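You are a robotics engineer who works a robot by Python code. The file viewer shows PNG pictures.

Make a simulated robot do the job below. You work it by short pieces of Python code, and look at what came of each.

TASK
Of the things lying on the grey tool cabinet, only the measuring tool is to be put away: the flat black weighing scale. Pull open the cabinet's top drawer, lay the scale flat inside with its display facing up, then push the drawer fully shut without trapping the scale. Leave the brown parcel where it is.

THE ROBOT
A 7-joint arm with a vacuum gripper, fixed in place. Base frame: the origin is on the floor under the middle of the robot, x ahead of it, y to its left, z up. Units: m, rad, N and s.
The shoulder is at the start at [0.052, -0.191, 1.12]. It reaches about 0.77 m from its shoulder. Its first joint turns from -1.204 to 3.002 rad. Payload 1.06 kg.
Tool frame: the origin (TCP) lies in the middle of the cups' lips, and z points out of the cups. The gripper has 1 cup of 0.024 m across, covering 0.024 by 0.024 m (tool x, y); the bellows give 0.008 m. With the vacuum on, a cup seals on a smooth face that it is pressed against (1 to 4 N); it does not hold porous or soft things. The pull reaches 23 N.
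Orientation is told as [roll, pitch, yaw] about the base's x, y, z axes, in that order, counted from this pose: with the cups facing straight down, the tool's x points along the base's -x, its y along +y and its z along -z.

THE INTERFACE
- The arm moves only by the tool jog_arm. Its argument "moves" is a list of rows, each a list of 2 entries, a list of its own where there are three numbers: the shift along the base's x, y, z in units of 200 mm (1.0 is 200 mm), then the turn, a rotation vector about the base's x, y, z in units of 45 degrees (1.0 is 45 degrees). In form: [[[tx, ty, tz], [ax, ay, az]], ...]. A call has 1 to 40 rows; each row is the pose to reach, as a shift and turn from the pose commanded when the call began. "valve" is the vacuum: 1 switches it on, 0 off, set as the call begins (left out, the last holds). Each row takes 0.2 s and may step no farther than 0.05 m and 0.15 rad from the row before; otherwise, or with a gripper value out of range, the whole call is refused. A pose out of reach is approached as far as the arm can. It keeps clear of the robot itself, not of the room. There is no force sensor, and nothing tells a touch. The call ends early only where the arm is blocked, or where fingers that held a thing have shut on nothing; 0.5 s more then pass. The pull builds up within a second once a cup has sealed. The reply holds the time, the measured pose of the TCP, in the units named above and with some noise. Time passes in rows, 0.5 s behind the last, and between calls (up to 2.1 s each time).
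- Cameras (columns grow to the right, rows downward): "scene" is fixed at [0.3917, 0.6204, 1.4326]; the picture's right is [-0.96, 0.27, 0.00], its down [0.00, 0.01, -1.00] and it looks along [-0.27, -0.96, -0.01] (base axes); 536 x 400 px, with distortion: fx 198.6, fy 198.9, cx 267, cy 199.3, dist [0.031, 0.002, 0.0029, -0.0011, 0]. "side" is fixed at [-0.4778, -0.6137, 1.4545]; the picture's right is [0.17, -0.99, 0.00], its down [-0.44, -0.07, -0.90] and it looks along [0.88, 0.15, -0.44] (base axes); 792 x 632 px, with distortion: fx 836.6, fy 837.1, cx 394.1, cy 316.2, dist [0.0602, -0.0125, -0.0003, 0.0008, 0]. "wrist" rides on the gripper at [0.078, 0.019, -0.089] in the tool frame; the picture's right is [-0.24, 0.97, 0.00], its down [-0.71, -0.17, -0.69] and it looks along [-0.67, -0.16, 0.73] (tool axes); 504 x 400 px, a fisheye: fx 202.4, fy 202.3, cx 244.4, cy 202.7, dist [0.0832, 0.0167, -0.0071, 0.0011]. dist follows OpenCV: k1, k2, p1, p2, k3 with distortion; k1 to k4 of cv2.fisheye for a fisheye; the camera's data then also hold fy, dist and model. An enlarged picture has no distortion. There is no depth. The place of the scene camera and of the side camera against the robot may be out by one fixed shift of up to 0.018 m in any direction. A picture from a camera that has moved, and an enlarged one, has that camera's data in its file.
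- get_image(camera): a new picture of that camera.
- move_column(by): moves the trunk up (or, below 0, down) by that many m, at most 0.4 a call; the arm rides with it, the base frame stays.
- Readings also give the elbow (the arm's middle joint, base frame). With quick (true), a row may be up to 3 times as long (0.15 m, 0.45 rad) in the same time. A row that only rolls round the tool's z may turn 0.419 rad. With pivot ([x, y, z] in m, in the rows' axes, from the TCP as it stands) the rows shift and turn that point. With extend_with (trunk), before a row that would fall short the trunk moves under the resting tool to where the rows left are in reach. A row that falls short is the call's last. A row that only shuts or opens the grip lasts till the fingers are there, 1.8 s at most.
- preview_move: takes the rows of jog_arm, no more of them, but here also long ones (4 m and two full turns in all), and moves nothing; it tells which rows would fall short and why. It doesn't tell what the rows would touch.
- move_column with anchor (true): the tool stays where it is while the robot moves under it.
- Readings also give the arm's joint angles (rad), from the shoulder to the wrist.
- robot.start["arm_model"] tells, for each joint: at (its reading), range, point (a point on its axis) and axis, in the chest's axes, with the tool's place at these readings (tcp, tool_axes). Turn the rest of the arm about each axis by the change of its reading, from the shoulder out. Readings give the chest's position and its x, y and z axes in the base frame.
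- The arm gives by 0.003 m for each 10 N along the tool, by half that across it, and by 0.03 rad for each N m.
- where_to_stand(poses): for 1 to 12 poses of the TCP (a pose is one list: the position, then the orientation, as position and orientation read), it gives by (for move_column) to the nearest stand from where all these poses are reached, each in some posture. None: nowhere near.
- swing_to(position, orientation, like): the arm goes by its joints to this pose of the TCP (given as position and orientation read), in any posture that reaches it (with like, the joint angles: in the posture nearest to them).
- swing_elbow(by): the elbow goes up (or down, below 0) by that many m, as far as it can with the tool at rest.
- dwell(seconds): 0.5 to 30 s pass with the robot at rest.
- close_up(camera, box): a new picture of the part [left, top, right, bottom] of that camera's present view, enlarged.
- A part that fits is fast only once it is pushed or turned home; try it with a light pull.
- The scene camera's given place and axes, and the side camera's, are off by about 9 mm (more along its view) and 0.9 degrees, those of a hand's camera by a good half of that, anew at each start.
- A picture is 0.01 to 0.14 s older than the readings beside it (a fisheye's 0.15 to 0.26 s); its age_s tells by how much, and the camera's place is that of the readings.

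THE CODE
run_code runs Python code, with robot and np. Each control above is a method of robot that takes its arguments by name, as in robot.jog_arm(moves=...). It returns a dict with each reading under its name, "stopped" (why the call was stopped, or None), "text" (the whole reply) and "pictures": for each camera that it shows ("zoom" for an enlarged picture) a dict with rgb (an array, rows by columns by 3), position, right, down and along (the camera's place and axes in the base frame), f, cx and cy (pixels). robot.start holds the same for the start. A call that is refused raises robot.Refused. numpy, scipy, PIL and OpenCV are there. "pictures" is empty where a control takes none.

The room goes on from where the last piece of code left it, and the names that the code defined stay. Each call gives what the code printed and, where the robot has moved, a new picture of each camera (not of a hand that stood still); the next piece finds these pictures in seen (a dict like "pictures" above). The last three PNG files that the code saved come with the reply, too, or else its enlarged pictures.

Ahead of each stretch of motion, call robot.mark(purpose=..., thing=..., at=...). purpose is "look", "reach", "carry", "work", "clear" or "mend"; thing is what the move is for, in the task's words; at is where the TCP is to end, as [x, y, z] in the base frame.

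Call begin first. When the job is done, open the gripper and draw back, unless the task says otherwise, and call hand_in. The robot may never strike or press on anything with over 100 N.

Request:
begin()

```text
The code runs in /workdir/runs/start0.
t: 0.0
position: [0.3219, -0.4487, 1.2056]
orientation: [-0.002, 0.0, 0.0]
joint angles: [2.567, -0.145, 1.215, 1.731, 0.901, 1.847, 1.349]
elbow: [0.3004, -0.173, 1.2939]
trunk travel left (down, up): [-0.412, 0.081]
chest position: [0.034, 0.0001, 1.1286]
chest axes: [[0.9171, 0.0004, -0.3986], [-0.0004, 1.0, 0.0], [0.3986, 0.0002, 0.9171]]
at 0 s; pictures: scene, wrist, side
```

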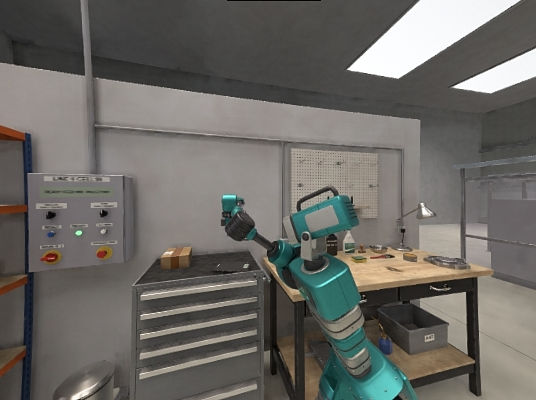

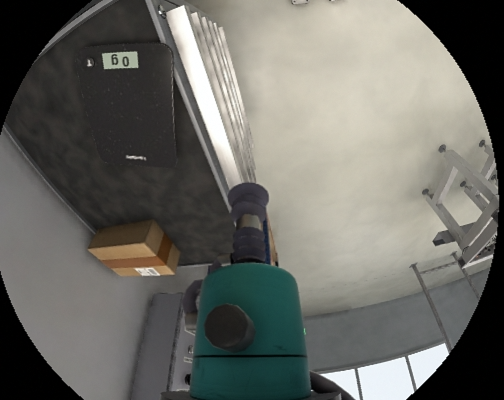

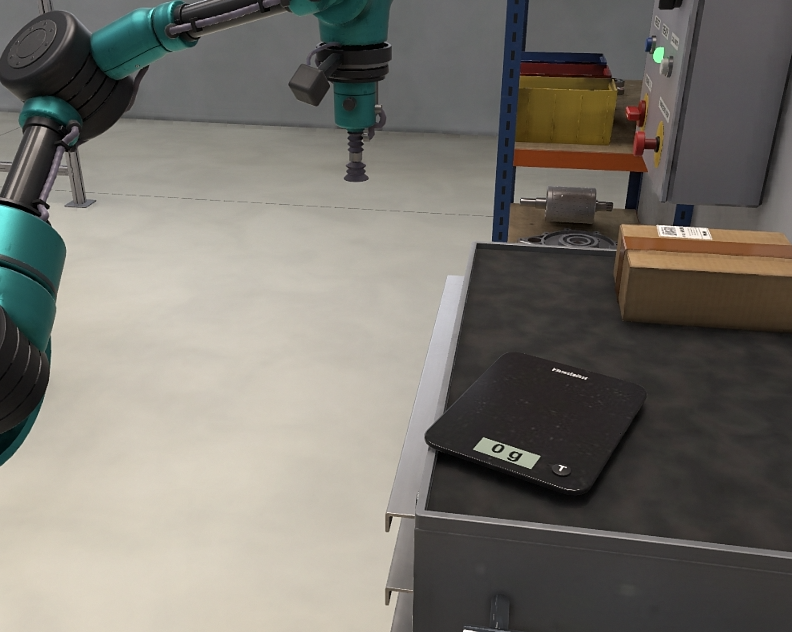

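```python
import json
s=robot.start
for k,v in s.items():
    if k!='pictures': print(k, v)
for c,p in s['pictures'].items():
    print(c,{k:(v if k!='rgb' else v.shape) for k,v in p.items()})
from PIL import Image
def save(p,n): Image.fromarray(np.asarray(p['rgb']).astype('uint8')).save(n)
z1=robot.close_up(camera='scene',box=[120,230,280,350])['pictures']['zoom']
z2=robot.close_up(camera='side',box=[360,420,620,630])['pictures']['zoom']
z3=robot.close_up(camera='wrist',box=[40,0,290,200])['pictures']['zoom']
for z in (z1,z2,z3): print({k:(v if k!='rgb' else v.shape) for k,v in z.items()})
```

```text
stopped None
text t: 0.0
position: [0.3219, -0.4487, 1.2056]
orientation: [-0.002, 0.0, 0.0]
joint angles: [2.567, -0.145, 1.215, 1.731, 0.901, 1.847, 1.349]
elbow: [0.3004, -0.173, 1.2939]
trunk travel left (down, up): [-0.412, 0.081]
chest position: [0.034, 0.0001, 1.1286]
chest axes: [[0.9171, 0.0004, -0.3986], [-0.0004, 1.0, 0.0], [0.3986, 0.0002, 0.9171]]
t 0.0
position [0.3219, -0.4487, 1.2056]
orientation [-0.002, 0.0, 0.0]
joint angles [2.567, -0.145, 1.215, 1.731, 0.901, 1.847, 1.349]
elbow [0.3004, -0.173, 1.2939]
trunk travel left (down, up) [-0.412, 0.081]
chest position [0.034, 0.0001, 1.1286]
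chest axes [[0.9171, 0.0004, -0.3986], [-0.0004, 1.0, 0.0], [0.3986, 0.0002, 0.9171]]
arm_model {'at': [2.56651, -0.14556, 1.21492, 1.73206, 0.90042, 1.84586, 1.34914], 'range': [[-1.15192, 2.96706], [-0.40143, 2.56563], [-2.56563, 2.56563], [0.03491, 2.51327], [-2.86234, 2.86234], [-2.00713, 2.00713], [-3.00197, 3.00197]], 'point': [[0.02, -0.1244, 0.0], [0.02, -0.1914, 0.0], [0.0687, -0.1783, 0.0751], [0.176, -0.1743, 0.2591], [0.1634, -0.2581, 0.2989], [0.1593, -0.4488, 0.3535], [0.1813, -0.4489, 0.3031]], 'axis': [[0.0, -1.0, 0.0], [0.8391, 0.0, -0.5439], [0.5381, 0.1451, 0.8303], [0.8141, -0.3447, -0.4674], [-0.302, -0.9387, 0.1663], [0.8945, -0.2187, 0.39], [0.3993, -0.0015, -0.9168]], 'slides': [False, False, False, False, False, False, False], 'tcp': [0.2324, -0.4491, 0.1858], 'tool_axes': [[-0.9168, -0.0012, -0.3993], [-0.0005, 1.0, -0.0019], [0.3993, -0.0015, -0.9168]]}
scene {'position': array([0.3917, 0.6204, 1.4326]), 'right': array([-0.9623,  0.2719,  0.    ]), 'down': array([ 0.0036,  0.0128, -0.9999]), 'along': array([-0.2719, -0.9622, -0.0133]), 'f': 198.6, 'cx': 267.0, 'cy': 199.3, 'fy': 198.9, 'dist': array([ 0.031 ,  0.002 ,  0.0029, -0.0011,  0.    ]), 'model': 'radial', 'age_s': 0.026, 'rgb': (400, 536, 3)}
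wrist {'position': array([ 0.2438, -0.4303,  1.2946]), 'right': array([ 0.2312,  0.9729, -0.    ]), 'down': array([ 0.708 , -0.1682,  0.6858]), 'along': array([ 0.6672, -0.1585, -0.7278]), 'f': 202.4, 'cx': 244.4, 'cy': 202.7, 'fy': 202.3, 'dist': array([ 0.0832,  0.0167, -0.0071,  0.0011]), 'model': 'fisheye', 'age_s': 0.165, 'rgb': (400, 504, 3)}
side {'position': array([-0.4778, -0.6137,  1.4545]), 'right': array([ 0.1652, -0.9863,  0.    ]), 'down': array([-0.4363, -0.0731, -0.8968]), 'along': array([ 0.8845,  0.1481, -0.4424]), 'f': 836.6, 'cx': 394.1, 'cy': 316.2, 'fy': 837.1, 'dist': array([ 0.0602, -0.0125, -0.0003,  0.0008,  0.    ]), 'model': 'radial', 'age_s': 0.044, 'rgb': (632, 792, 3)}
{'position': array([0.3917, 0.6204, 1.4326]), 'right': array([-0.9623,  0.2719,  0.    ]), 'down': array([ 0.0036,  0.0128, -0.9999]), 'along': array([-0.2719, -0.9622, -0.0133]), 'f': 670.6, 'cx': 489.1, 'cy': -100.6, 'age_s': 0.026, 'rgb': (396, 536, 3)}
{'position': array([-0.4778, -0.6137,  1.4545]), 'right': array([ 0.1652, -0.9863,  0.    ]), 'down': array([-0.4363, -0.0731, -0.8968]), 'along': array([ 0.8845,  0.1481, -0.4424]), 'f': 2542.3, 'cx': 106.3, 'cy': -313.6, 'age_s': 0.044, 'rgb': (632, 792, 3)}
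{'position': array([ 0.2438, -0.4303,  1.2946]), 'right': array([ 0.2312,  0.9729, -0.    ]), 'down': array([ 0.708 , -0.1682,  0.6858]), 'along': array([ 0.6672, -0.1585, -0.7278]), 'f': 205.7, 'cx': 441.0, 'cy': 441.0, 'age_s': 0.165, 'rgb': (504, 504, 3)}
at 0 s; pictures: 002_zoom.png, 003_zoom.png, 004_zoom.png
```

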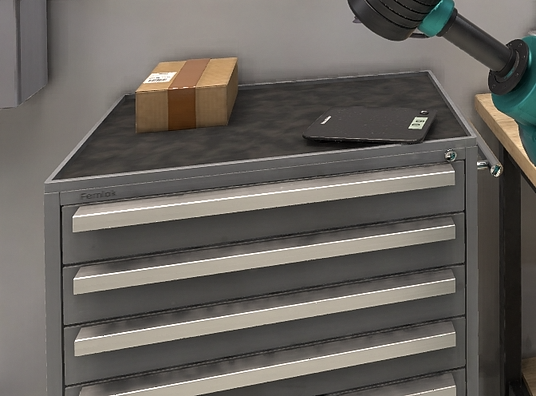

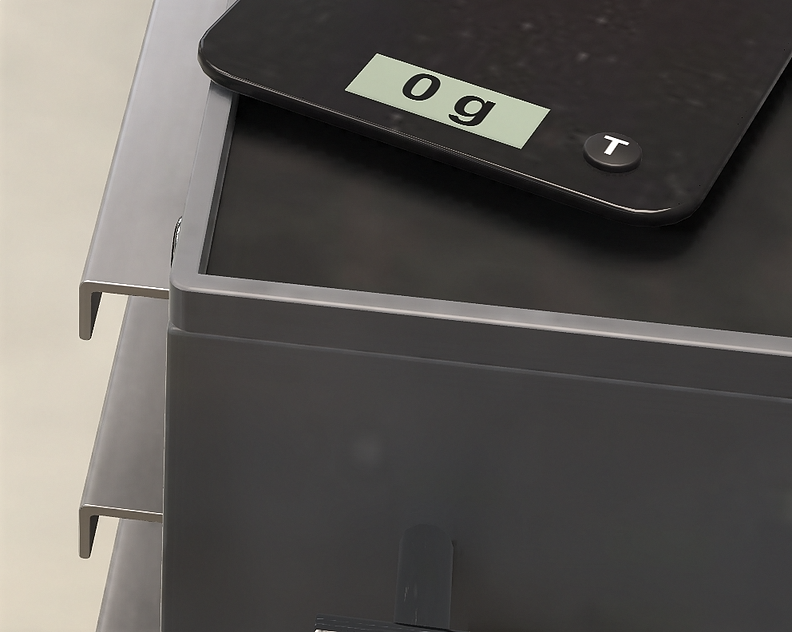

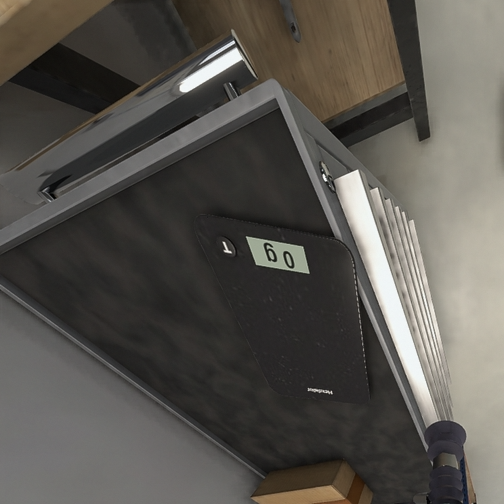

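```python
import cv2
def ray(p,u,v):
    f=p['f']; fy=p.get('fy',f)
    K=np.array([[f,0,p['cx']],[0,fy,p['cy']],[0,0,1.]])
    pt=np.array([[[u,v]]],float)
    if p.get('model')=='fisheye':
        x,y=cv2.fisheye.undistortPoints(pt,K,np.array(p['dist'],float))[0,0]
    elif 'dist' in p:
        x,y=cv2.undistortPoints(pt,K,np.array(p['dist'],float))[0,0]
    else:
        x,y=(u-p['cx'])/f,(v-p['cy'])/fy
    d=x*np.array(p['right'])+y*np.array(p['down'])+np.array(p['along'])
    return np.array(p['position']),d/np.linalg.norm(d)
def proj(p,P):
    P=np.atleast_2d(np.array(P,float))-p['position']
    C=np.stack([P@p['right'],P@p['down'],P@p['along']],1)
    f=p['f']; fy=p.get('fy',f)
    K=np.array([[f,0,p['cx']],[0,fy,p['cy']],[0,0,1.]])
    if p.get('model')=='fisheye':
        return cv2.fisheye.projectPoints(C[:,None,:],np.zeros(3),np.zeros(3),K,np.array(p['dist'],float))[0][:,0]
    return cv2.projectPoints(C,np.zeros(3),np.zeros(3),K,np.array(p.get('dist',np.zeros(5)),float))[0][:,0]
def tri(*rs):
    A=np.zeros((3,3));b=np.zeros(3)
    for o,d in rs:
        M=np.eye(3)-np.outer(d,d);A+=M;b+=M@o
    P=np.linalg.solve(A,b)
    return P,[round(float(np.linalg.norm(np.cross(P-o,d))),4) for o,d in rs]
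def onz(r,z):
    o,d=r; return o+d*(z-o[2])/d[2]
def zoom(c,b): return robot.close_up(camera=c,box=b)['pictures']['zoom']
za=zoom('scene',[195,245,285,312]); zb=zoom('scene',[125,255,215,322]); zc=zoom('side',[420,220,552,325])
save(za,'a.png');save(zb,'b.png');save(zc,'c.png')
```

```text
at 0 s; pictures: a.png, b.png, c.png
```

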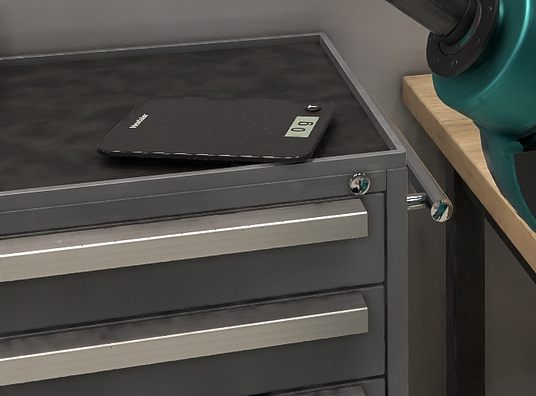

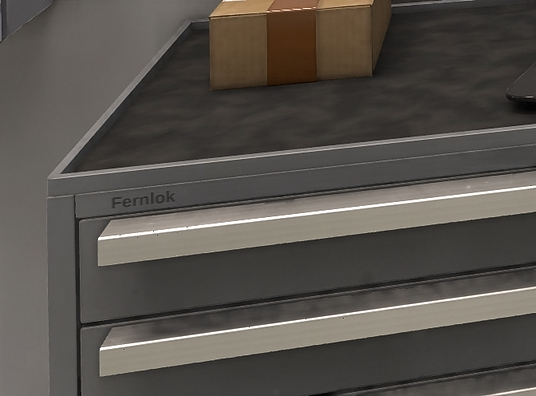

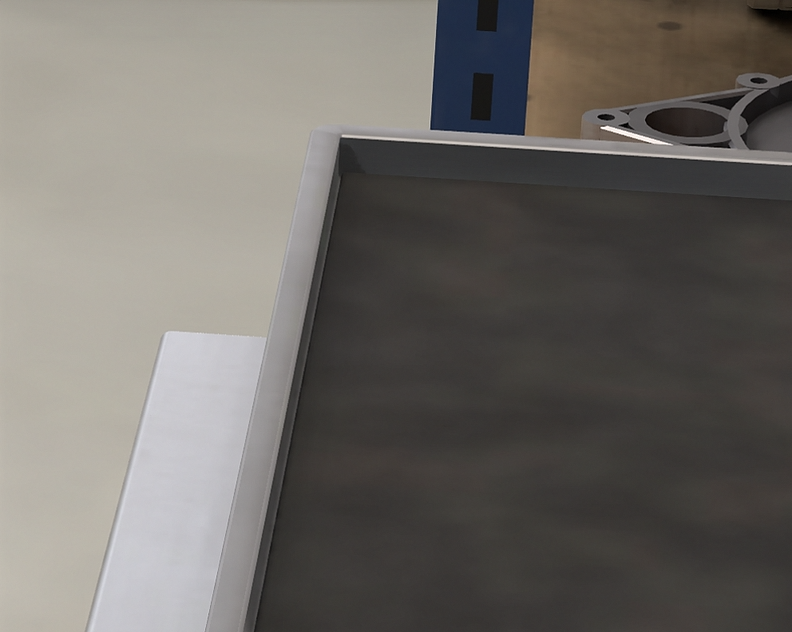

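```python
zd=zoom('side',[410,330,660,520]); ze=zoom('wrist',[130,0,214,67]); zf=zoom('wrist',[60,20,220,180])
save(zd,'a.png');save(ze,'b.png');save(zf,'c.png')
for z in (zd,ze,zf): print({k:(v if k!='rgb' else v.shape) for k,v in z.items()})
```

```text
{'position': array([-0.4778, -0.6137,  1.4545]), 'right': array([ 0.1652, -0.9863,  0.    ]), 'down': array([-0.4363, -0.0731, -0.8968]), 'along': array([ 0.8845,  0.1481, -0.4424]), 'f': 2668.4, 'cx': -50.6, 'cy': -29.7, 'age_s': 0.044, 'rgb': (632, 792, 3)}
{'position': array([ 0.2438, -0.4303,  1.2946]), 'right': array([ 0.2312,  0.9729, -0.    ]), 'down': array([ 0.708 , -0.1682,  0.6858]), 'along': array([ 0.6672, -0.1585, -0.7278]), 'f': 685.1, 'cx': 599.0, 'cy': 1024.4, 'age_s': 0.165, 'rgb': (504, 504, 3)}
{'position': array([ 0.2438, -0.4303,  1.2946]), 'right': array([ 0.2312,  0.9729, -0.    ]), 'down': array([ 0.708 , -0.1682,  0.6858]), 'along': array([ 0.6672, -0.1585, -0.7278]), 'f': 248.1, 'cx': 531.9, 'cy': 531.9, 'age_s': 0.165, 'rgb': (504, 504, 3)}
at 0 s; pictures: a.png, b.png, c.png
```

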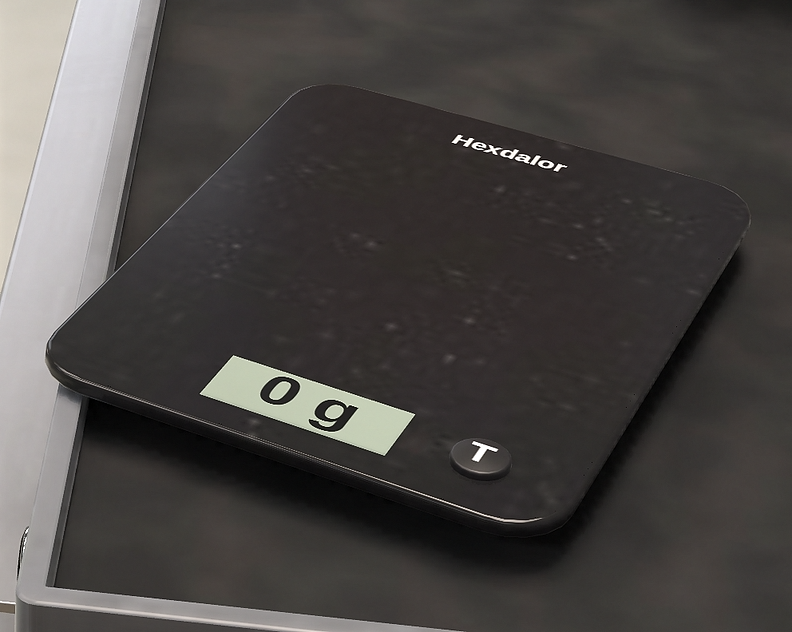

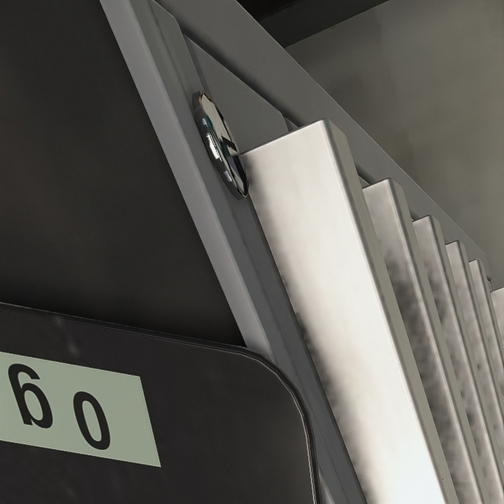

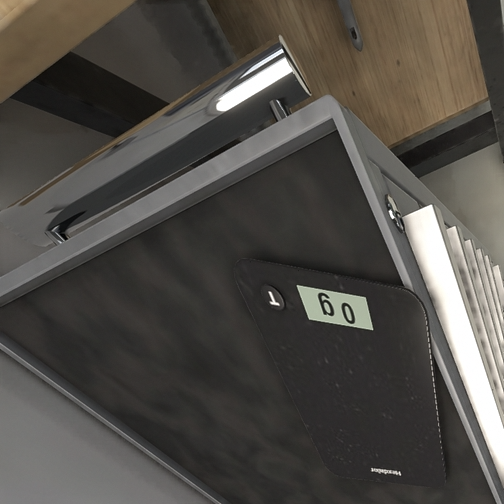

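```python
np.set_printoptions(precision=4,suppress=True)
obs={
'A':[(z2,171,284),(zf,331,96),(za,406,151)],
'B':[(z2,80,282),(ze,327,120),(za,367,211)],
'B2':[(z2,80,338),(ze,345,135),(za,367,236)],
'H2':[(z2,80,505),(ze,392,178),(za,367,307)],
'C':[(zc,162,332),(zb,98,238)],
'D':[(zc,311,127),(zb,48,177)],
'dTL':[(zd,233,355),(zf,374,330),(za,285,137)],
'dTR':[(zd,415,414),(zf,310,321),(za,297,116)],
'dBR':[(zd,387,456),(zf,297,285),(za,319,117)],
'dBL':[(zd,200,393),(zf,365,298),(za,308,138)],
'T':[(zd,483,452),(zf,274,298),(za,313,107)],
'logo':[(zd,510,154),(zf,386,472),(za,139,121)],
}
for k,o in obs.items():
    rs=[ray(*x) for x in o]
    print(k,*tri(*rs), '| side+wrist' if len(rs)==3 else '', tri(*rs[:2]) if len(rs)==3 else '')
zg=zoom('side',[290,60,422,200]); save(zg,'a.png')
zh=zoom('scene',[200,180,290,247]); save(zh,'b.png')
zi=zoom('wrist',[200,150,300,250]); save(zi,'c.png')
for z in (zg,zh,zi): print(proj(z,s['position']))
```

```text
A [ 0.1008 -0.5375  0.9807] [0.0054, 0.0177, 0.0166] | side+wrist (array([ 0.1129, -0.5376,  0.9653]), [0.0035, 0.0035])
B [ 0.1483 -0.5018  0.9404] [0.0071, 0.0172, 0.0153] | side+wrist (array([ 0.161 , -0.5011,  0.9216]), [0.003, 0.003])
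B2 [ 0.1481 -0.5016  0.9172] [0.0064, 0.0166, 0.0145] | side+wrist (array([ 0.1605, -0.501 ,  0.899 ]), [0.0029, 0.0029])
H2 [ 0.1479 -0.5013  0.8479] [0.007, 0.017, 0.0143] | side+wrist (array([ 0.1607, -0.5004,  0.8266]), [0.0026, 0.0026])
C [ 0.7152 -0.4992  0.9426] [0.0066, 0.0066]  
D [ 0.762  -0.5321  0.9846] [0.0076, 0.0076]  
dTL [ 0.2147 -0.5851  0.9916] [0.0075, 0.0162, 0.0143] | side+wrist (array([ 0.2292, -0.5879,  0.9741]), [0.002, 0.002])
dTR [ 0.1938 -0.6408  0.9912] [0.0077, 0.0175, 0.016] | side+wrist (array([ 0.2085, -0.6449,  0.9732]), [0.0022, 0.0022])
dBR [ 0.1713 -0.633   0.9904] [0.0069, 0.0173, 0.0161] | side+wrist (array([ 0.185 , -0.6364,  0.9732]), [0.0016, 0.0016])
dBL [ 0.1929 -0.5777  0.9911] [0.0069, 0.0165, 0.0148] | side+wrist (array([ 0.2068, -0.5799,  0.9745]), [0.0027, 0.0027])
T [ 0.1735 -0.6596  0.9928] [0.0065, 0.0177, 0.0165] | side+wrist (array([ 0.1878, -0.6639,  0.9757]), [0.0009, 0.0009])
logo [ 0.3528 -0.6691  0.9938] [0.0098, 0.0139, 0.0111] | side+wrist (array([ 0.3722, -0.6761,  0.9739]), [0.0016, 0.0016])
[[430.6881 536.43  ]]
[[146.9022 352.8549]]
[[224.1769 244.2489]]
at 0 s; pictures: a.png, b.png, c.png
```

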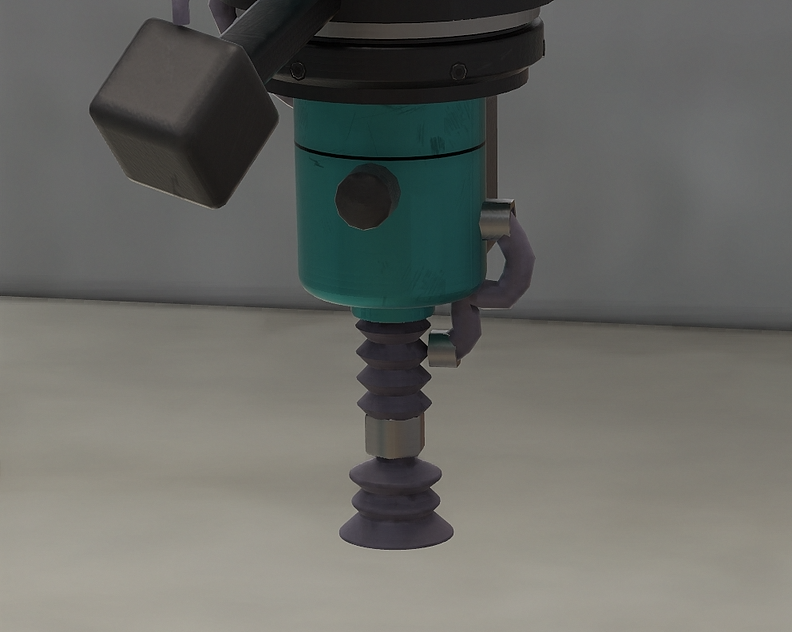

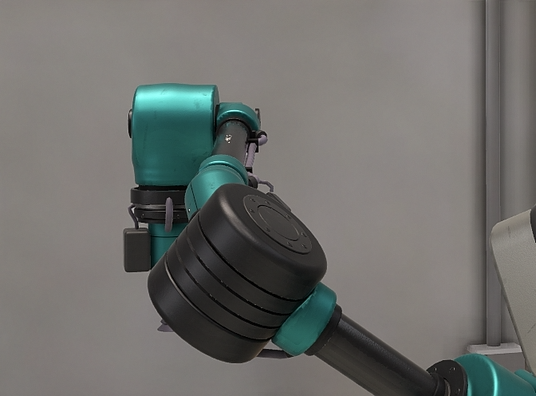

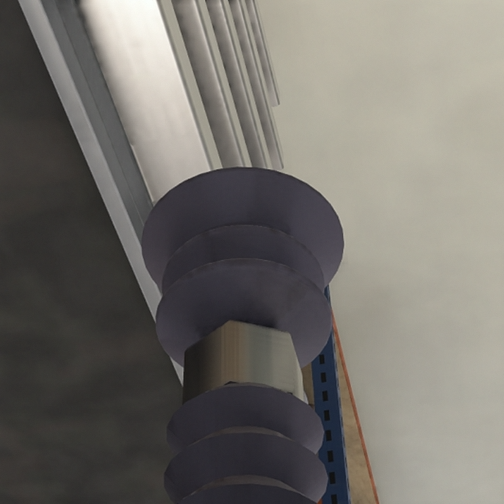

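```python
from scipy.spatial.transform import Rotation as Rot, Slerp
R0=np.diag([-1.,1,-1])
def Rof(o): return Rot.from_euler('xyz',o)
cmd_p=np.array(s['position']); cmd_R=Rof([0,0,0])
def row(p,R,p0=None,Rr=None):
    p0=cmd_p if p0 is None else p0; Rr=cmd_R if Rr is None else Rr
    return [((np.array(p)-p0)/0.2).tolist(),((R*Rr.inv()).as_rotvec()/(np.pi/4)).tolist()]
Rh=Rof([-np.pi/2,0,0])
for x in (0.43,0.36):
    r=robot.preview_move(moves=[row([x,-0.42,0.88],Rh),row([x,-0.54,0.88],Rh),row([x,-0.40,0.88],Rh),row([x,-0.26,0.88],Rh),row([x,-0.20,0.88],Rh)])
    print(r)
print(robot.where_to_stand(poses=[[0.43,-0.54,0.88,-1.5708,0,0],[0.43,-0.2,0.88,-1.5708,0,0],[0.28,-0.64,0.98,0,0,0],[0.28,-0.64,1.05,0,0,0],[0.35,-0.42,0.87,0,0,0.35]]))
```

```text
{'stopped': None, 'text': 'every row is in reach', 'every row is in reach': '', 'pictures': {}}
{'stopped': None, 'text': 'every row is in reach', 'every row is in reach': '', 'pictures': {}}
{'stopped': None, 'text': 'by: 0.0', 'by': 0.0, 'pictures': {}}
at 0 s; pictures: scene, wrist, side
```

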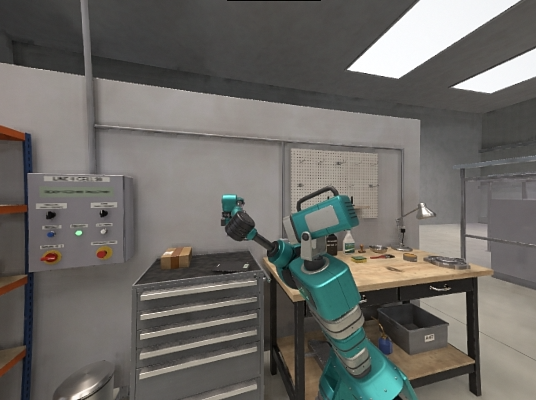

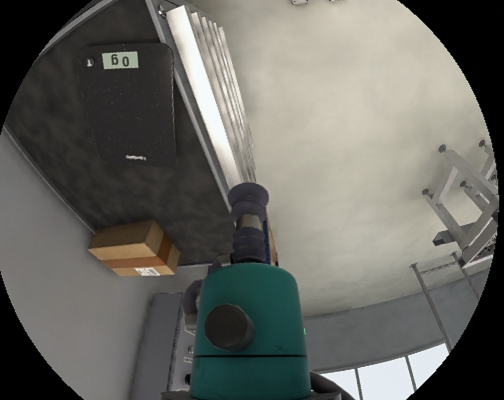

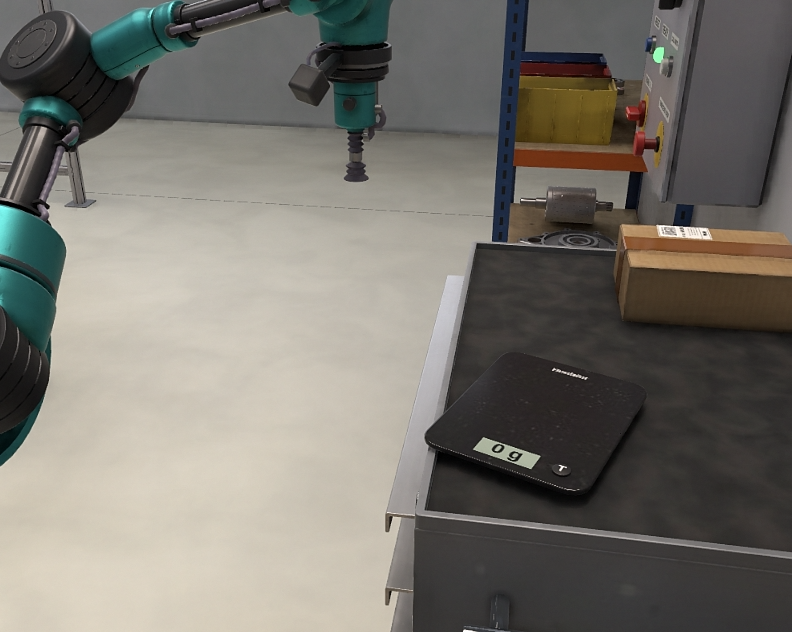

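```python
from scipy.optimize import least_squares
for z in (z1,za,zb,zh): z['cam']='scene'
for z in (z2,zc,zd,zg): z['cam']='side'
for z in (z3,ze,zf,zi): z['cam']='wrist'
CI={'scene':0,'side':1,'wrist':2}
def corr(p,c):
    i=CI[p['cam']]; t=c[6*i:6*i+3]; w=c[6*i+3:6*i+6]
    M=np.stack([p['right'],p['down'],p['along']],1)
    q=dict(p); q['position']=np.array(p['position'])+M@t+(c[18:21] if i<2 else 0)
    M2=M@Rot.from_rotvec(w).as_matrix()
    q['right'],q['down'],q['along']=M2.T
    return q
# cabinet params
names=['ax','ay','az','psi','W','inset','hp','hz','hh','pitch','Dp']
g0=np.array([0.105,-0.537,0.975,0.0,0.66,0.047,0.036,0.042,0.023,0.093,0.5])
def cab(g,l):
    return g[:3]+Rot.from_euler('z',g[3]).apply(l)
def cabpts(g):
    ax,ay,az,psi,W,ins,hp,hz,hh,pi_,Dp=g
    L={'A':[0,0,0],'D':[W,0,0],'B':[ins,hp,-hz],'B2':[ins,hp,-hz-hh],'H2':[ins,hp,-hz-pi_],'H2b':[ins,hp,-hz-pi_-hh],'C':[W-ins,hp,-hz],'C2':[W-ins,hp,-hz-hh],'CH2':[W-ins,hp,-hz-pi_],'CH2b':[W-ins,hp,-hz-pi_-hh],'E':[0,-Dp,0],'F':[W,-Dp,0]}
    return {k:cab(g,v) for k,v in L.items()}
obs['H2b']=[(z2,80,557),(za,367,332)]
obs['C2']=[(zb,98,266)];obs['CH2']=[(zb,100,349)];obs['CH2b']=[(zb,100,376)]
obs['E']=[(za,324,33)];obs['F']=[(zb,186,20)]
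known=[(zg,396,533,np.array(s['position'])),(zh,171,329,np.array(s['position'])),(zi,242,247,np.array(s['position']))]
free=['dTL','dTR','dBR','dBL','T','logo']
def sig(p): 
    base={'scene':198.6,'side':836.6,'wrist':202.4}[p['cam']]
    return max(1.5,p['f']*{'scene':0.0015,'side':0.001,'wrist':0.004}[p['cam']])
def bundle():
    f0=np.concatenate([tri(*[ray(*x) for x in obs[k]])[0] for k in free])
    def un(x):
        c=x[:21];g=x[21:21+len(g0)];F=x[21+len(g0):].reshape(-1,3)
        P=cabpts(g);P.update(dict(zip(free,F)));return c,g,P
    def ares(p,u,v,X,c):
        o,d=ray(corr(p,c),u,v); e=X-o; n=np.linalg.norm(e)
        sg=np.hypot({'scene':0.0015,'side':0.0008,'wrist':0.003}[p['cam']],0.0006/n)
        return (e/n-d)/sg
    def res(x):
        c,g,P=un(x);r=[]
        for k,o in obs.items():
            for p,u,v in o: r+=list(ares(p,u,v,P[k],c))
        for p,u,v,X in known: r+=list(ares(p,u,v,X,c))
        pr=np.array(([.005,.005,.008]+[.0095]*3)*2+[.003,.003,.004]+[.0055]*3+[.007]*3)
        r+=list(c/pr)
        zs=np.array([P[k][2] for k in ('dTL','dTR','dBR','dBL','logo')]); r+=list((zs-zs.mean())/0.002)
        return np.array(r)
    sol=least_squares(res,np.concatenate([np.zeros(21),g0,f0]),x_scale=0.01)
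    cov=np.linalg.pinv(sol.jac.T@sol.jac); sd=np.sqrt(np.diag(cov))
    c,g,P=un(sol.x)
    print('cost',sol.cost,len(sol.fun)); print(c[:18].reshape(3,6),c[18:])
    for n,a,b in zip(names,g,sd[21:]): print(n,round(a,4),'+-',round(b,4))
    for k in free: print(k,P[k])
    return c,g,P
cc,gg,PP=bundle()
```

```text
cost 6.796959946752107 158
[[-0.002   0.0038 -0.0017 -0.0091 -0.0123  0.0021]
 [ 0.0014 -0.0003  0.0001  0.005   0.0031  0.0001]
 [-0.0016 -0.0002 -0.0026  0.0004 -0.004  -0.0007]] [ 0.005  -0.0025 -0.0069]
ax 0.1112 +- 0.0021
ay -0.5415 +- 0.0017
az 0.9683 +- 0.0022
psi 0.0064 +- 0.0041
W 0.6807 +- 0.0048
inset 0.0481 +- 0.001
hp 0.0354 +- 0.0008
hz 0.0421 +- 0.001
hh 0.0232 +- 0.0009
pitch 0.0939 +- 0.0012
Dp 0.4526 +- 0.0079
dTL [ 0.2268 -0.5924  0.9765]
dTR [ 0.2056 -0.6488  0.9762]
dBR [ 0.1824 -0.6405  0.9762]
dBL [ 0.2044 -0.5842  0.9768]
T [ 0.185  -0.6679  0.9788]
logo [ 0.3699 -0.6807  0.976 ]
at 0 s; pictures: none, as the robot has not moved
```

```python
def smooth(t): return 0.5-0.5*np.cos(np.pi*t)
def trap(t,a=0.25):
    t=np.asarray(t,float); v=1/(1-a)
    return np.where(t<a,v*t*t/(2*a),np.where(t>1-a,1-v*(1-t)**2/(2*a),v*(t-a/2)))
def bez(ctrl,u):
    P=np.array(ctrl,float)
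    while len(P)>1: P=P[:-1]*(1-u)+P[1:]*u
    return P[0]
def sample(fn,vmax=0.04,wmax=0.13,a=0.25,nmin=2):
    us=np.linspace(0,1,401); ps=[fn(u) for u in us]
    d=[0]+[max(np.linalg.norm(ps[i+1][0]-ps[i][0])/vmax,(ps[i+1][1]*ps[i][1].inv()).magnitude()/wmax,1e-9) for i in range(400)]
    S=np.cumsum(d); n=max(nmin,int(np.ceil(S[-1]/(1-a))))
    return [fn(float(np.interp(trap((i+1)/n,a)*S[-1],S,us))) for i in range(n)]
def curve(ctrl,R1=None,**k):
    Ra=cmd_R; R1=Ra if R1 is None else R1; w=(R1*Ra.inv()).as_rotvec(); C=[cmd_p]+list(ctrl)
    return sample(lambda u:(bez(C,u),Rot.from_rotvec(w*u)*Ra),**k)
last=None
def run(poses,valve=None,**kw):
    global cmd_p,cmd_R,last
    rows=[row(p,R) for p,R in poses]
    if valve is not None: kw['valve']=valve
    r=robot.jog_arm(moves=rows,**kw); last=r
    print(len(rows),'rows;',r['text'])
    if r['stopped'] is None: cmd_p,cmd_R=np.array(poses[-1][0]),poses[-1][1]
    else:
        print('STOPPED',r['stopped']); cmd_p=np.array(r['position']); cmd_R=Rof(r['orientation'])
    return r
def prev(poses): 
    t=robot.preview_move(moves=[row(p,R) for p,R in poses])['text']; print(len(poses),t); return t.startswith('every')
def zoom(c,b):
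    z=robot.close_up(camera=c,box=[int(v) for v in b])['pictures']['zoom']; z['cam']=c; return z
pre=[0.45,-0.472,0.869]
P=curve([[0.40,-0.42,1.03],[0.45,-0.41,0.88],pre],Rh)
if prev(P):
    robot.mark(purpose='reach',thing="the cabinet's top drawer",at=pre)
    r=run(P,valve=0)
```

```text
17 every row is in reach
17 rows; t: 3.9
position: [0.4504, -0.4712, 0.8707]
orientation: [-1.574, 0.001, 0.0]
joint angles: [0.742, -0.037, 0.361, 1.669, 1.567, 1.206, 2.719]
elbow: [0.1746, -0.1904, 0.8423]
joints allow a turn about the tool's z of: [0.175, -5.934]
trunk travel left (down, up): [-0.412, 0.081]
chest position: [0.0341, 0.0001, 1.1282]
chest axes: [[0.9168, 0.0, -0.3993], [0.0, 1.0, 0.0], [0.3993, 0.0, 0.9168]]
at 4 s; pictures: scene, wrist, side
```

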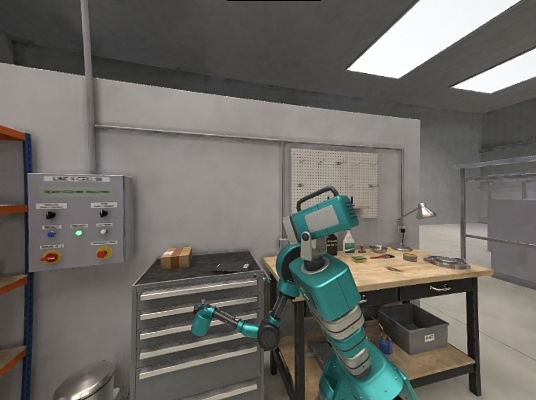

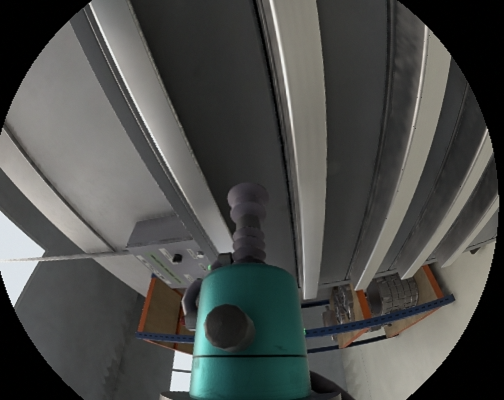

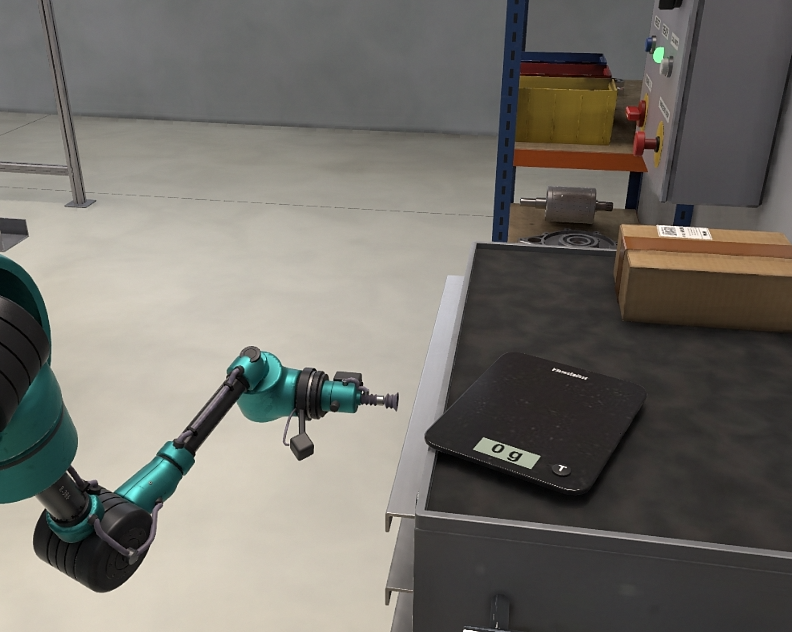

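```python
am=s['arm_model']
def fk(q,rd=None):
    rd=rd or last
    Cp=np.array(rd['chest position']); CA=np.array(rd['chest axes']).T
    R=np.eye(3);t=np.zeros(3);pts=[];axs=[]
    for i in range(7):
        p=np.array(am['point'][i]);a=np.array(am['axis'][i]);a=a/np.linalg.norm(a)
        pts.append(Cp+CA@(R@p+t));axs.append(CA@R@a)
        Ri=Rot.from_rotvec(a*(q[i]-am['at'][i])).as_matrix()
        t=t+R@(p-Ri@p);R=R@Ri
    return Cp+CA@(R@np.array(am['tcp'])+t),CA@R@np.array(am['tool_axes']).T,np.array(pts),np.array(axs)
q1=np.array(last['joint angles']); print(fk(q1))
def ikstep(q,p,R,rd=None):
    q=q.copy();Rt=R.as_matrix()@R0
    for _ in range(30):
        t,Rm,pts,axs=fk(q,rd)
        e=np.r_[p-t,Rot.from_matrix(Rt@Rm.T).as_rotvec()]
        if np.linalg.norm(e)<1e-5:break
        J=np.vstack([np.cross(axs,t-pts).T,axs.T])
        q+=0.7*J.T@np.linalg.solve(J@J.T+1e-5*np.eye(6),e)
    return q
q=np.array(s['joint angles'])
for p,R in P: q=ikstep(q,p,R)
print('minnorm',q,fk(q)[2][3])
q=q1
for y in np.arange(-0.54,-0.25,0.04):
    q=ikstep(q,np.array([0.45,y,0.869]),Rh); print(round(y,2),q,fk(q)[2][3])
r1=last
w1=dict(seen['wrist']);w1['cam']='wrist'
y1=zoom('side',[330,350,462,455]);save(y1,'a.png')
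y2=zoom('wrist',[170,170,340,320]);save(y2,'b.png')
y3=zoom('scene',[185,290,290,365]);save(y3,'c.png')
print(proj(corr(y1,cc),last['position']))
for k in ('D','C','C2','CH2','CH2b'): print(k,proj(corr(y2,cc),PP[k]))
for uv in [(52,335),(292,95),(345,85),(715,184),(748,228),(572,508),(500,519),(70,377)]:
    print(uv,onz(ray(corr(zd,cc),*uv),0.976))
```

```text
(array([ 0.4497, -0.4721,  0.8703]), array([[-1.    , -0.0008,  0.0012],
       [-0.0012, -0.0021, -1.    ],
       [ 0.0007, -1.    ,  0.0021]]), array([[ 0.0524, -0.1243,  1.1202],
       [ 0.0524, -0.1913,  1.1202],
       [ 0.0818, -0.188 ,  1.0347],
       [ 0.176 , -0.1903,  0.8436],
       [ 0.2637, -0.2219,  0.8515],
       [ 0.4495, -0.2891,  0.8699],
       [ 0.4496, -0.3441,  0.87  ]]), array([[ 0.    , -1.    ,  0.    ],
       [-0.9456,  0.    , -0.3252],
       [ 0.325 ,  0.037 , -0.945 ],
       [-0.3228, -0.9349, -0.1476],
       [ 0.8527, -0.3549,  0.3832],
       [ 0.4095, -0.0013, -0.9123],
       [ 0.0012, -1.    ,  0.0021]]))
minnorm [ 1.0881 -0.4261  0.9512  1.6207  0.9531  0.7058  2.9287] [ 0.2436 -0.088   0.9092]
-0.54 [0.7887 0.0927 0.457  1.5547 1.6663 1.1143 2.7359] [ 0.1868 -0.2318  0.8518]
-0.5 [0.7603 0.0147 0.4037 1.6266 1.6107 1.1687 2.7251] [ 0.1804 -0.207   0.8461]
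-0.46 [ 0.7371 -0.0597  0.3432  1.6771  1.5457  1.2235  2.7236] [ 0.1747 -0.183   0.8432]
-0.42 [ 0.7185 -0.1307  0.2776  1.707   1.4745  1.2798  2.73  ] [ 0.1696 -0.1598  0.8427]
-0.38 [ 0.7043 -0.1985  0.2093  1.7168  1.4     1.3384  2.7429] [ 0.1652 -0.1377  0.8442]
-0.34 [ 0.6951 -0.2632  0.1408  1.7065  1.3254  1.4004  2.7611] [ 0.1617 -0.1167  0.8477]
-0.3 [ 0.6917 -0.3252  0.0747  1.6764  1.2536  1.4665  2.7839] [ 0.1594 -0.097   0.853 ]
-0.26 [ 0.6954 -0.3845  0.0134  1.6261  1.1875  1.5375  2.8106] [ 0.1585 -0.0785  0.8599]
[[406.1964 303.2199]]
D [[200.715  390.6376]]
C [[241.6518 414.7892]]
C2 [[276.2121 412.1362]]
CH2 [[386.1968 403.6933]]
CH2b [[424.0689 400.7861]]
(52, 335) [ 0.2297 -0.5354  0.976 ]
(292, 95) [ 0.4007 -0.6024  0.976 ]
(345, 85) [ 0.4118 -0.6215  0.976 ]
(715, 184) [ 0.3602 -0.7504  0.976 ]
(748, 228) [ 0.3321 -0.7587  0.976 ]
(572, 508) [ 0.1666 -0.6933  0.976 ]
(500, 519) [ 0.1581 -0.6729  0.976 ]
(70, 377) [ 0.2077 -0.5438  0.976 ]
at 4 s; pictures: a.png, b.png, c.png
```

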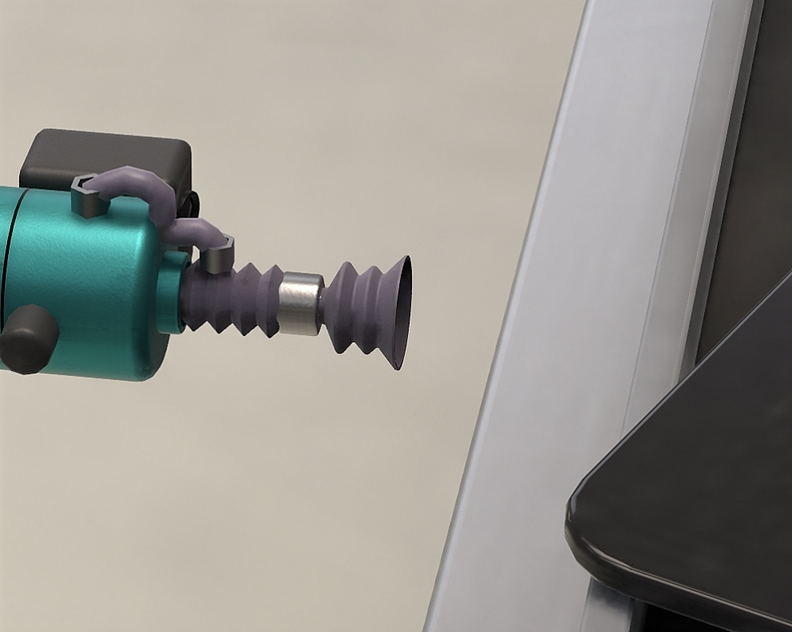

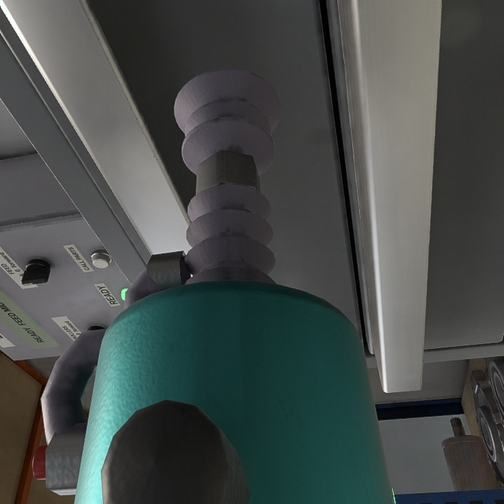

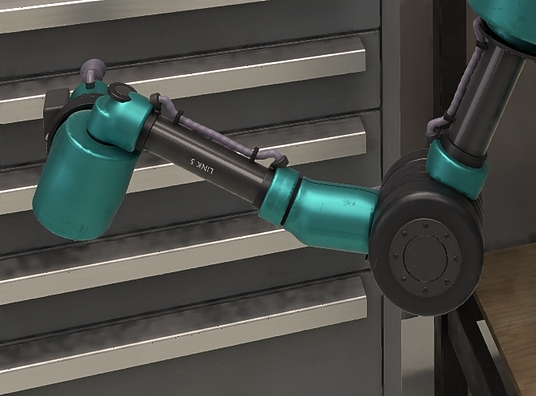

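```python
p1=np.array([0.450,-0.4717,0.870])
known+= [(y1,404,313,p1),(y3,95,70,p1)]
obs['CH2'].append((y2,388,392)); obs['CH2b'].append((y2,421,390))
lines=[('H2b','CH2b',y2,441,0),('H2b','CH2b',y2,431,200),('B2','C2',y2,62,0),('B2','C2',y2,185,203),('B','C',y2,4,8),('B','C',y1,584,0),('B','C',y1,424,630)]
def bundle():
    f0=np.concatenate([tri(*[ray(*x) for x in obs[k]])[0] for k in free])
    def un(x):
        c=x[:21];g=x[21:21+len(g0)];F=x[21+len(g0):].reshape(-1,3)
        P=cabpts(g);P.update(dict(zip(free,F)));return c,g,P
    def ares(p,u,v,X,c):
        o,d=ray(corr(p,c),u,v); e=X-o; n=np.linalg.norm(e)
        sg=np.hypot({'scene':0.0015,'side':0.0008,'wrist':0.004}[p['cam']],0.0006/n)
        return (e/n-d)/sg
    def res(x):
        c,g,P=un(x);r=[]
        for k,o in obs.items():
            for p,u,v in o: r+=list(ares(p,u,v,P[k],c))
        for p,u,v,X in known: r+=list(ares(p,u,v,X,c))
        for a,b,p,u,v in lines:
            o,d=ray(corr(p,c),u,v); n=np.cross(P[b]-P[a],d); n/=np.linalg.norm(n); r.append(n@(P[a]-o)/0.0012)
        pr=np.array(([.005,.005,.008]+[.0095]*3)*2+[.003,.003,.004]+[.0055]*3+[.007]*3)
        r+=list(c/pr)
        zs=np.array([P[k][2] for k in ('dTL','dTR','dBR','dBL','logo')]); r+=list((zs-zs.mean())/0.002)
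        return np.array(r)
    sol=least_squares(res,np.concatenate([np.zeros(21),g0,f0]),x_scale=0.01)
    cov=np.linalg.pinv(sol.jac.T@sol.jac); sd=np.sqrt(np.diag(cov))
    c,g,P=un(sol.x)
    print('cost',sol.cost,len(sol.fun)); print(c[:18].reshape(3,6),c[18:])
    for n,a,b in zip(names,g,sd[21:]): print(n,round(a,4),'+-',round(b,4))
    for k in free: print(k,P[k])
    return c,g,P
cc,gg,PP=bundle()
y4=zoom('wrist',[150,40,350,200]);
im=np.array(y4['rgb']).astype(float); im=(255*(im/255)**0.6).astype('uint8').copy()
for l,col in (([0,-0.1335],(255,0,0)),([0,-gg[7]-gg[9]],(0,255,0)),([gg[6],-gg[7]-gg[9]],(0,0,255)),([gg[6],-gg[7]-gg[8]],(0,0,255))):
    for x in np.arange(0.2,0.6,0.02):
        u,v=proj(corr(y4,cc),cab(gg,[x,*l]))[0]; cv2.circle(im,(int(round(u)),int(round(v))),1,col,-1)
Image.fromarray(im).resize((1008,1008)).save('a.png')
# root of the handle on the drawer front
print(tri(ray(corr(za,cc),359,197),ray(corr(ze,cc),246,153)))
print(onz(ray(corr(za,cc),359,197),PP['B'][2]),onz(ray(corr(za,cc),359,290),PP['H2'][2]),PP['B'],PP['A'])
```

```text
cost 18.882695475567825 177
[[-0.0048  0.0041  0.0025 -0.0084 -0.0077  0.0038]
 [-0.0022 -0.0001  0.0001  0.0053  0.0092  0.0024]
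 [-0.0013 -0.0006 -0.0039 -0.0049 -0.0074  0.005 ]] [ 0.0079 -0.0001 -0.0078]
ax 0.1118 +- 0.0017
ay -0.5397 +- 0.0013
az 0.9693 +- 0.001
psi -0.0005 +- 0.0033
W 0.6793 +- 0.0032
inset 0.048 +- 0.001
hp 0.035 +- 0.0008
hz 0.0423 +- 0.0009
hh 0.0221 +- 0.0007
pitch 0.0939 +- 0.0009
Dp 0.453 +- 0.0076
dTL [ 0.2266 -0.5914  0.9776]
dTR [ 0.205  -0.6474  0.9774]
dBR [ 0.1821 -0.6391  0.9774]
dBL [ 0.2044 -0.583   0.9778]
T [ 0.1845 -0.6664  0.98  ]
logo [ 0.3689 -0.6804  0.9772]
(array([ 0.161 , -0.5333,  0.9311]), [0.0004, 0.0004])
[ 0.1594 -0.5427  0.927 ] [ 0.16   -0.5423  0.8332] [ 0.1598 -0.5047  0.927 ] [ 0.1118 -0.5397  0.9693]
at 4 s; pictures: a.png
```

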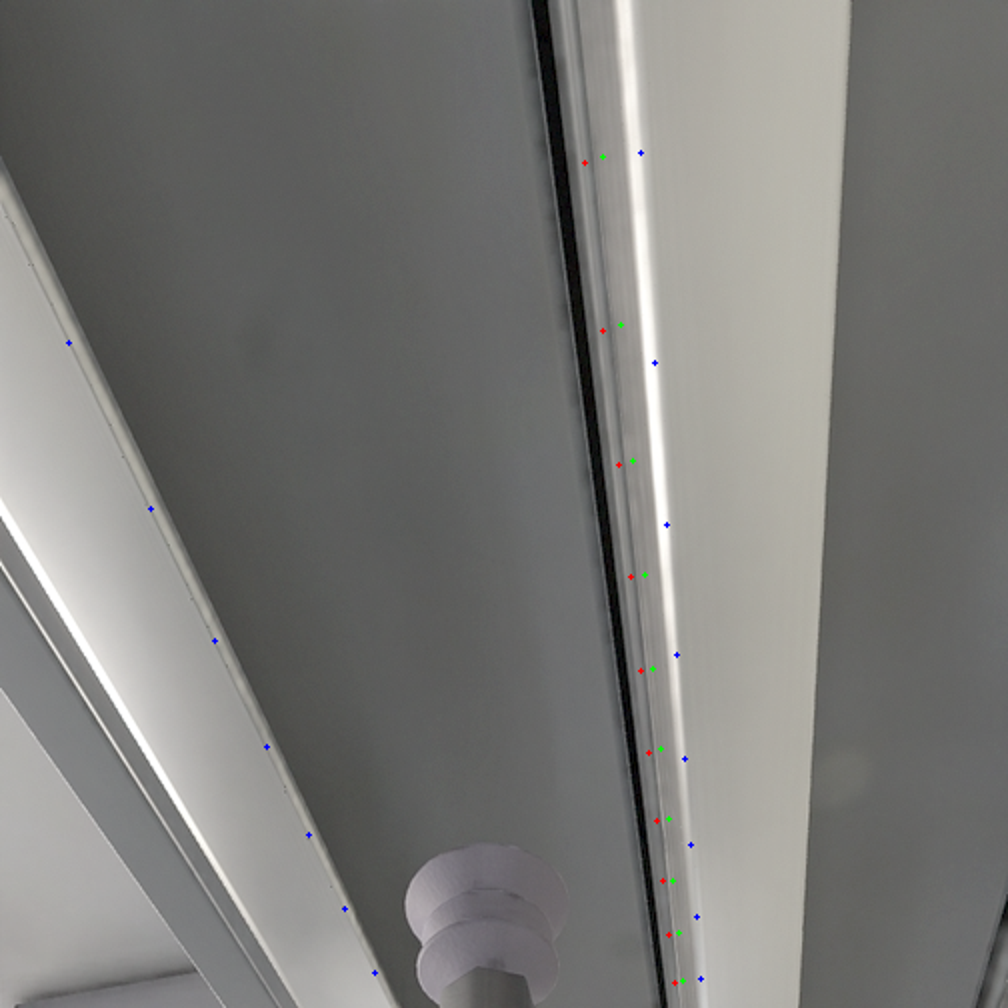

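```python
tg=[0.45,-0.5445,0.869]
robot.mark(purpose='reach',thing="the cabinet's top drawer",at=tg)
r=run(curve([tg],vmax=0.018,a=0.35),valve=1)
k1=zoom('wrist',[200,150,300,250])
Image.fromarray(np.hstack([zi['rgb'],k1['rgb']]).astype('uint8')).save('a.png')
```

```text
7 rows; t: 5.6
position: [0.4504, -0.54, 0.8689]
orientation: [-1.573, -0.001, 0.002]
joint angles: [0.792, 0.089, 0.466, 1.555, 1.66, 1.105, 2.733]
elbow: [0.1872, -0.2311, 0.8535]
joints allow a turn about the tool's z of: [0.175, -6.283]
trunk travel left (down, up): [-0.412, 0.081]
chest position: [0.0344, 0.0011, 1.1282]
chest axes: [[0.9169, -0.0004, -0.399], [0.0, 1.0, -0.0009], [0.399, 0.0008, 0.9169]]
at 6 s; pictures: scene, wrist, side, a.png
```

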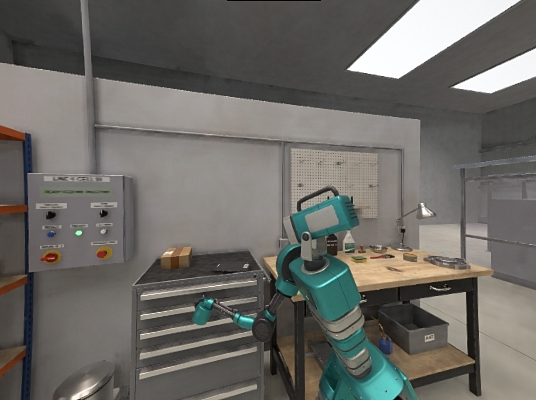

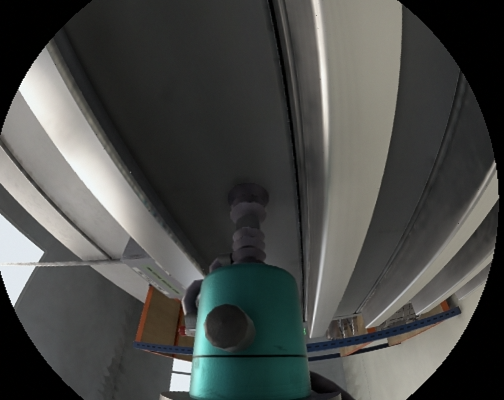

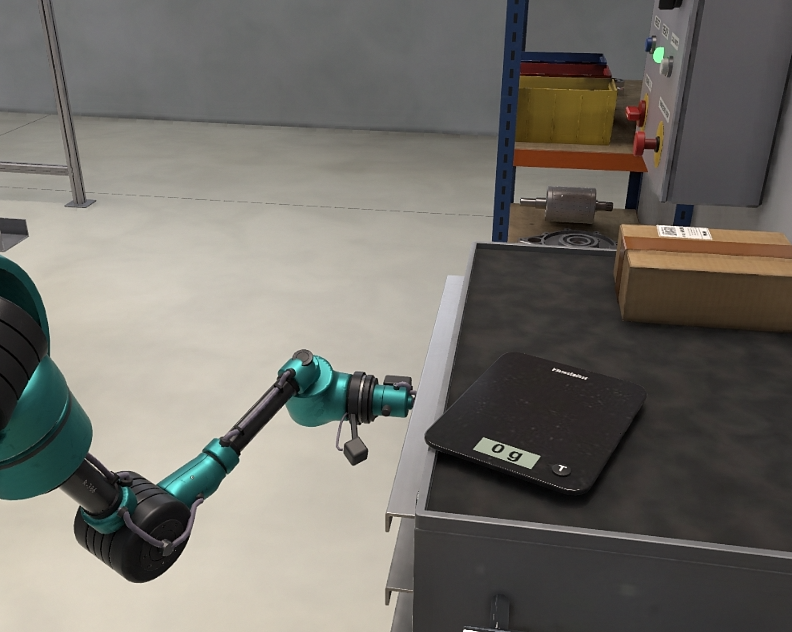

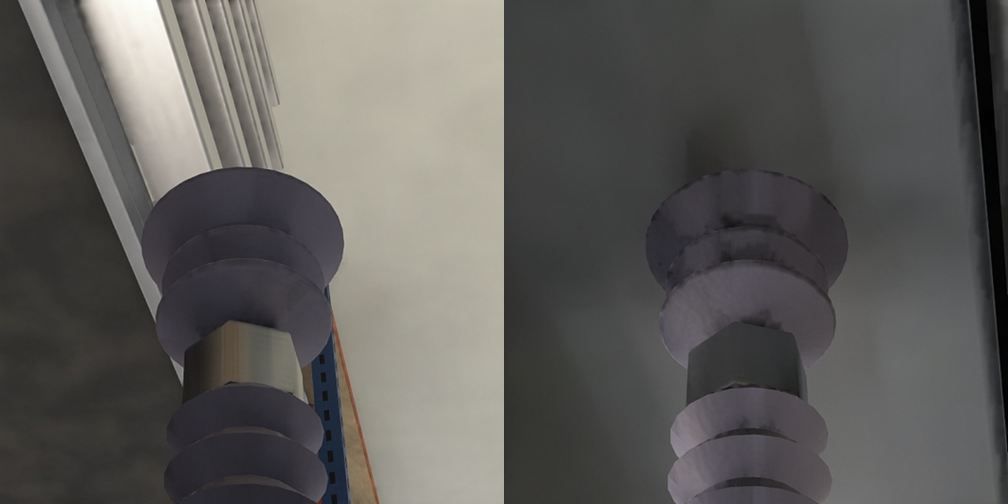

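```python
tg=[0.45,-0.29,0.869]
P=curve([tg],vmax=0.017,a=0.25)
if prev(P):
    robot.mark(purpose='work',thing="the cabinet's top drawer",at=tg)
    r=run(P,valve=1)
```

```text
20 every row is in reach
20 rows; t: 9.9
position: [0.4475, -0.2939, 0.8687]
orientation: [-1.575, 0.002, -0.003]
joint angles: [0.679, -0.182, -0.089, 1.684, 1.375, 1.637, 2.744]
elbow: [0.1591, -0.1344, 0.8427]
joints allow a turn about the tool's z of: [0.175, -5.76]
trunk travel left (down, up): [-0.412, 0.081]
chest position: [0.0338, -0.0002, 1.1285]
chest axes: [[0.9171, 0.0002, -0.3986], [0.0, 1.0, 0.0004], [0.3986, -0.0004, 0.9171]]
at 10 s; pictures: scene, wrist, side
```

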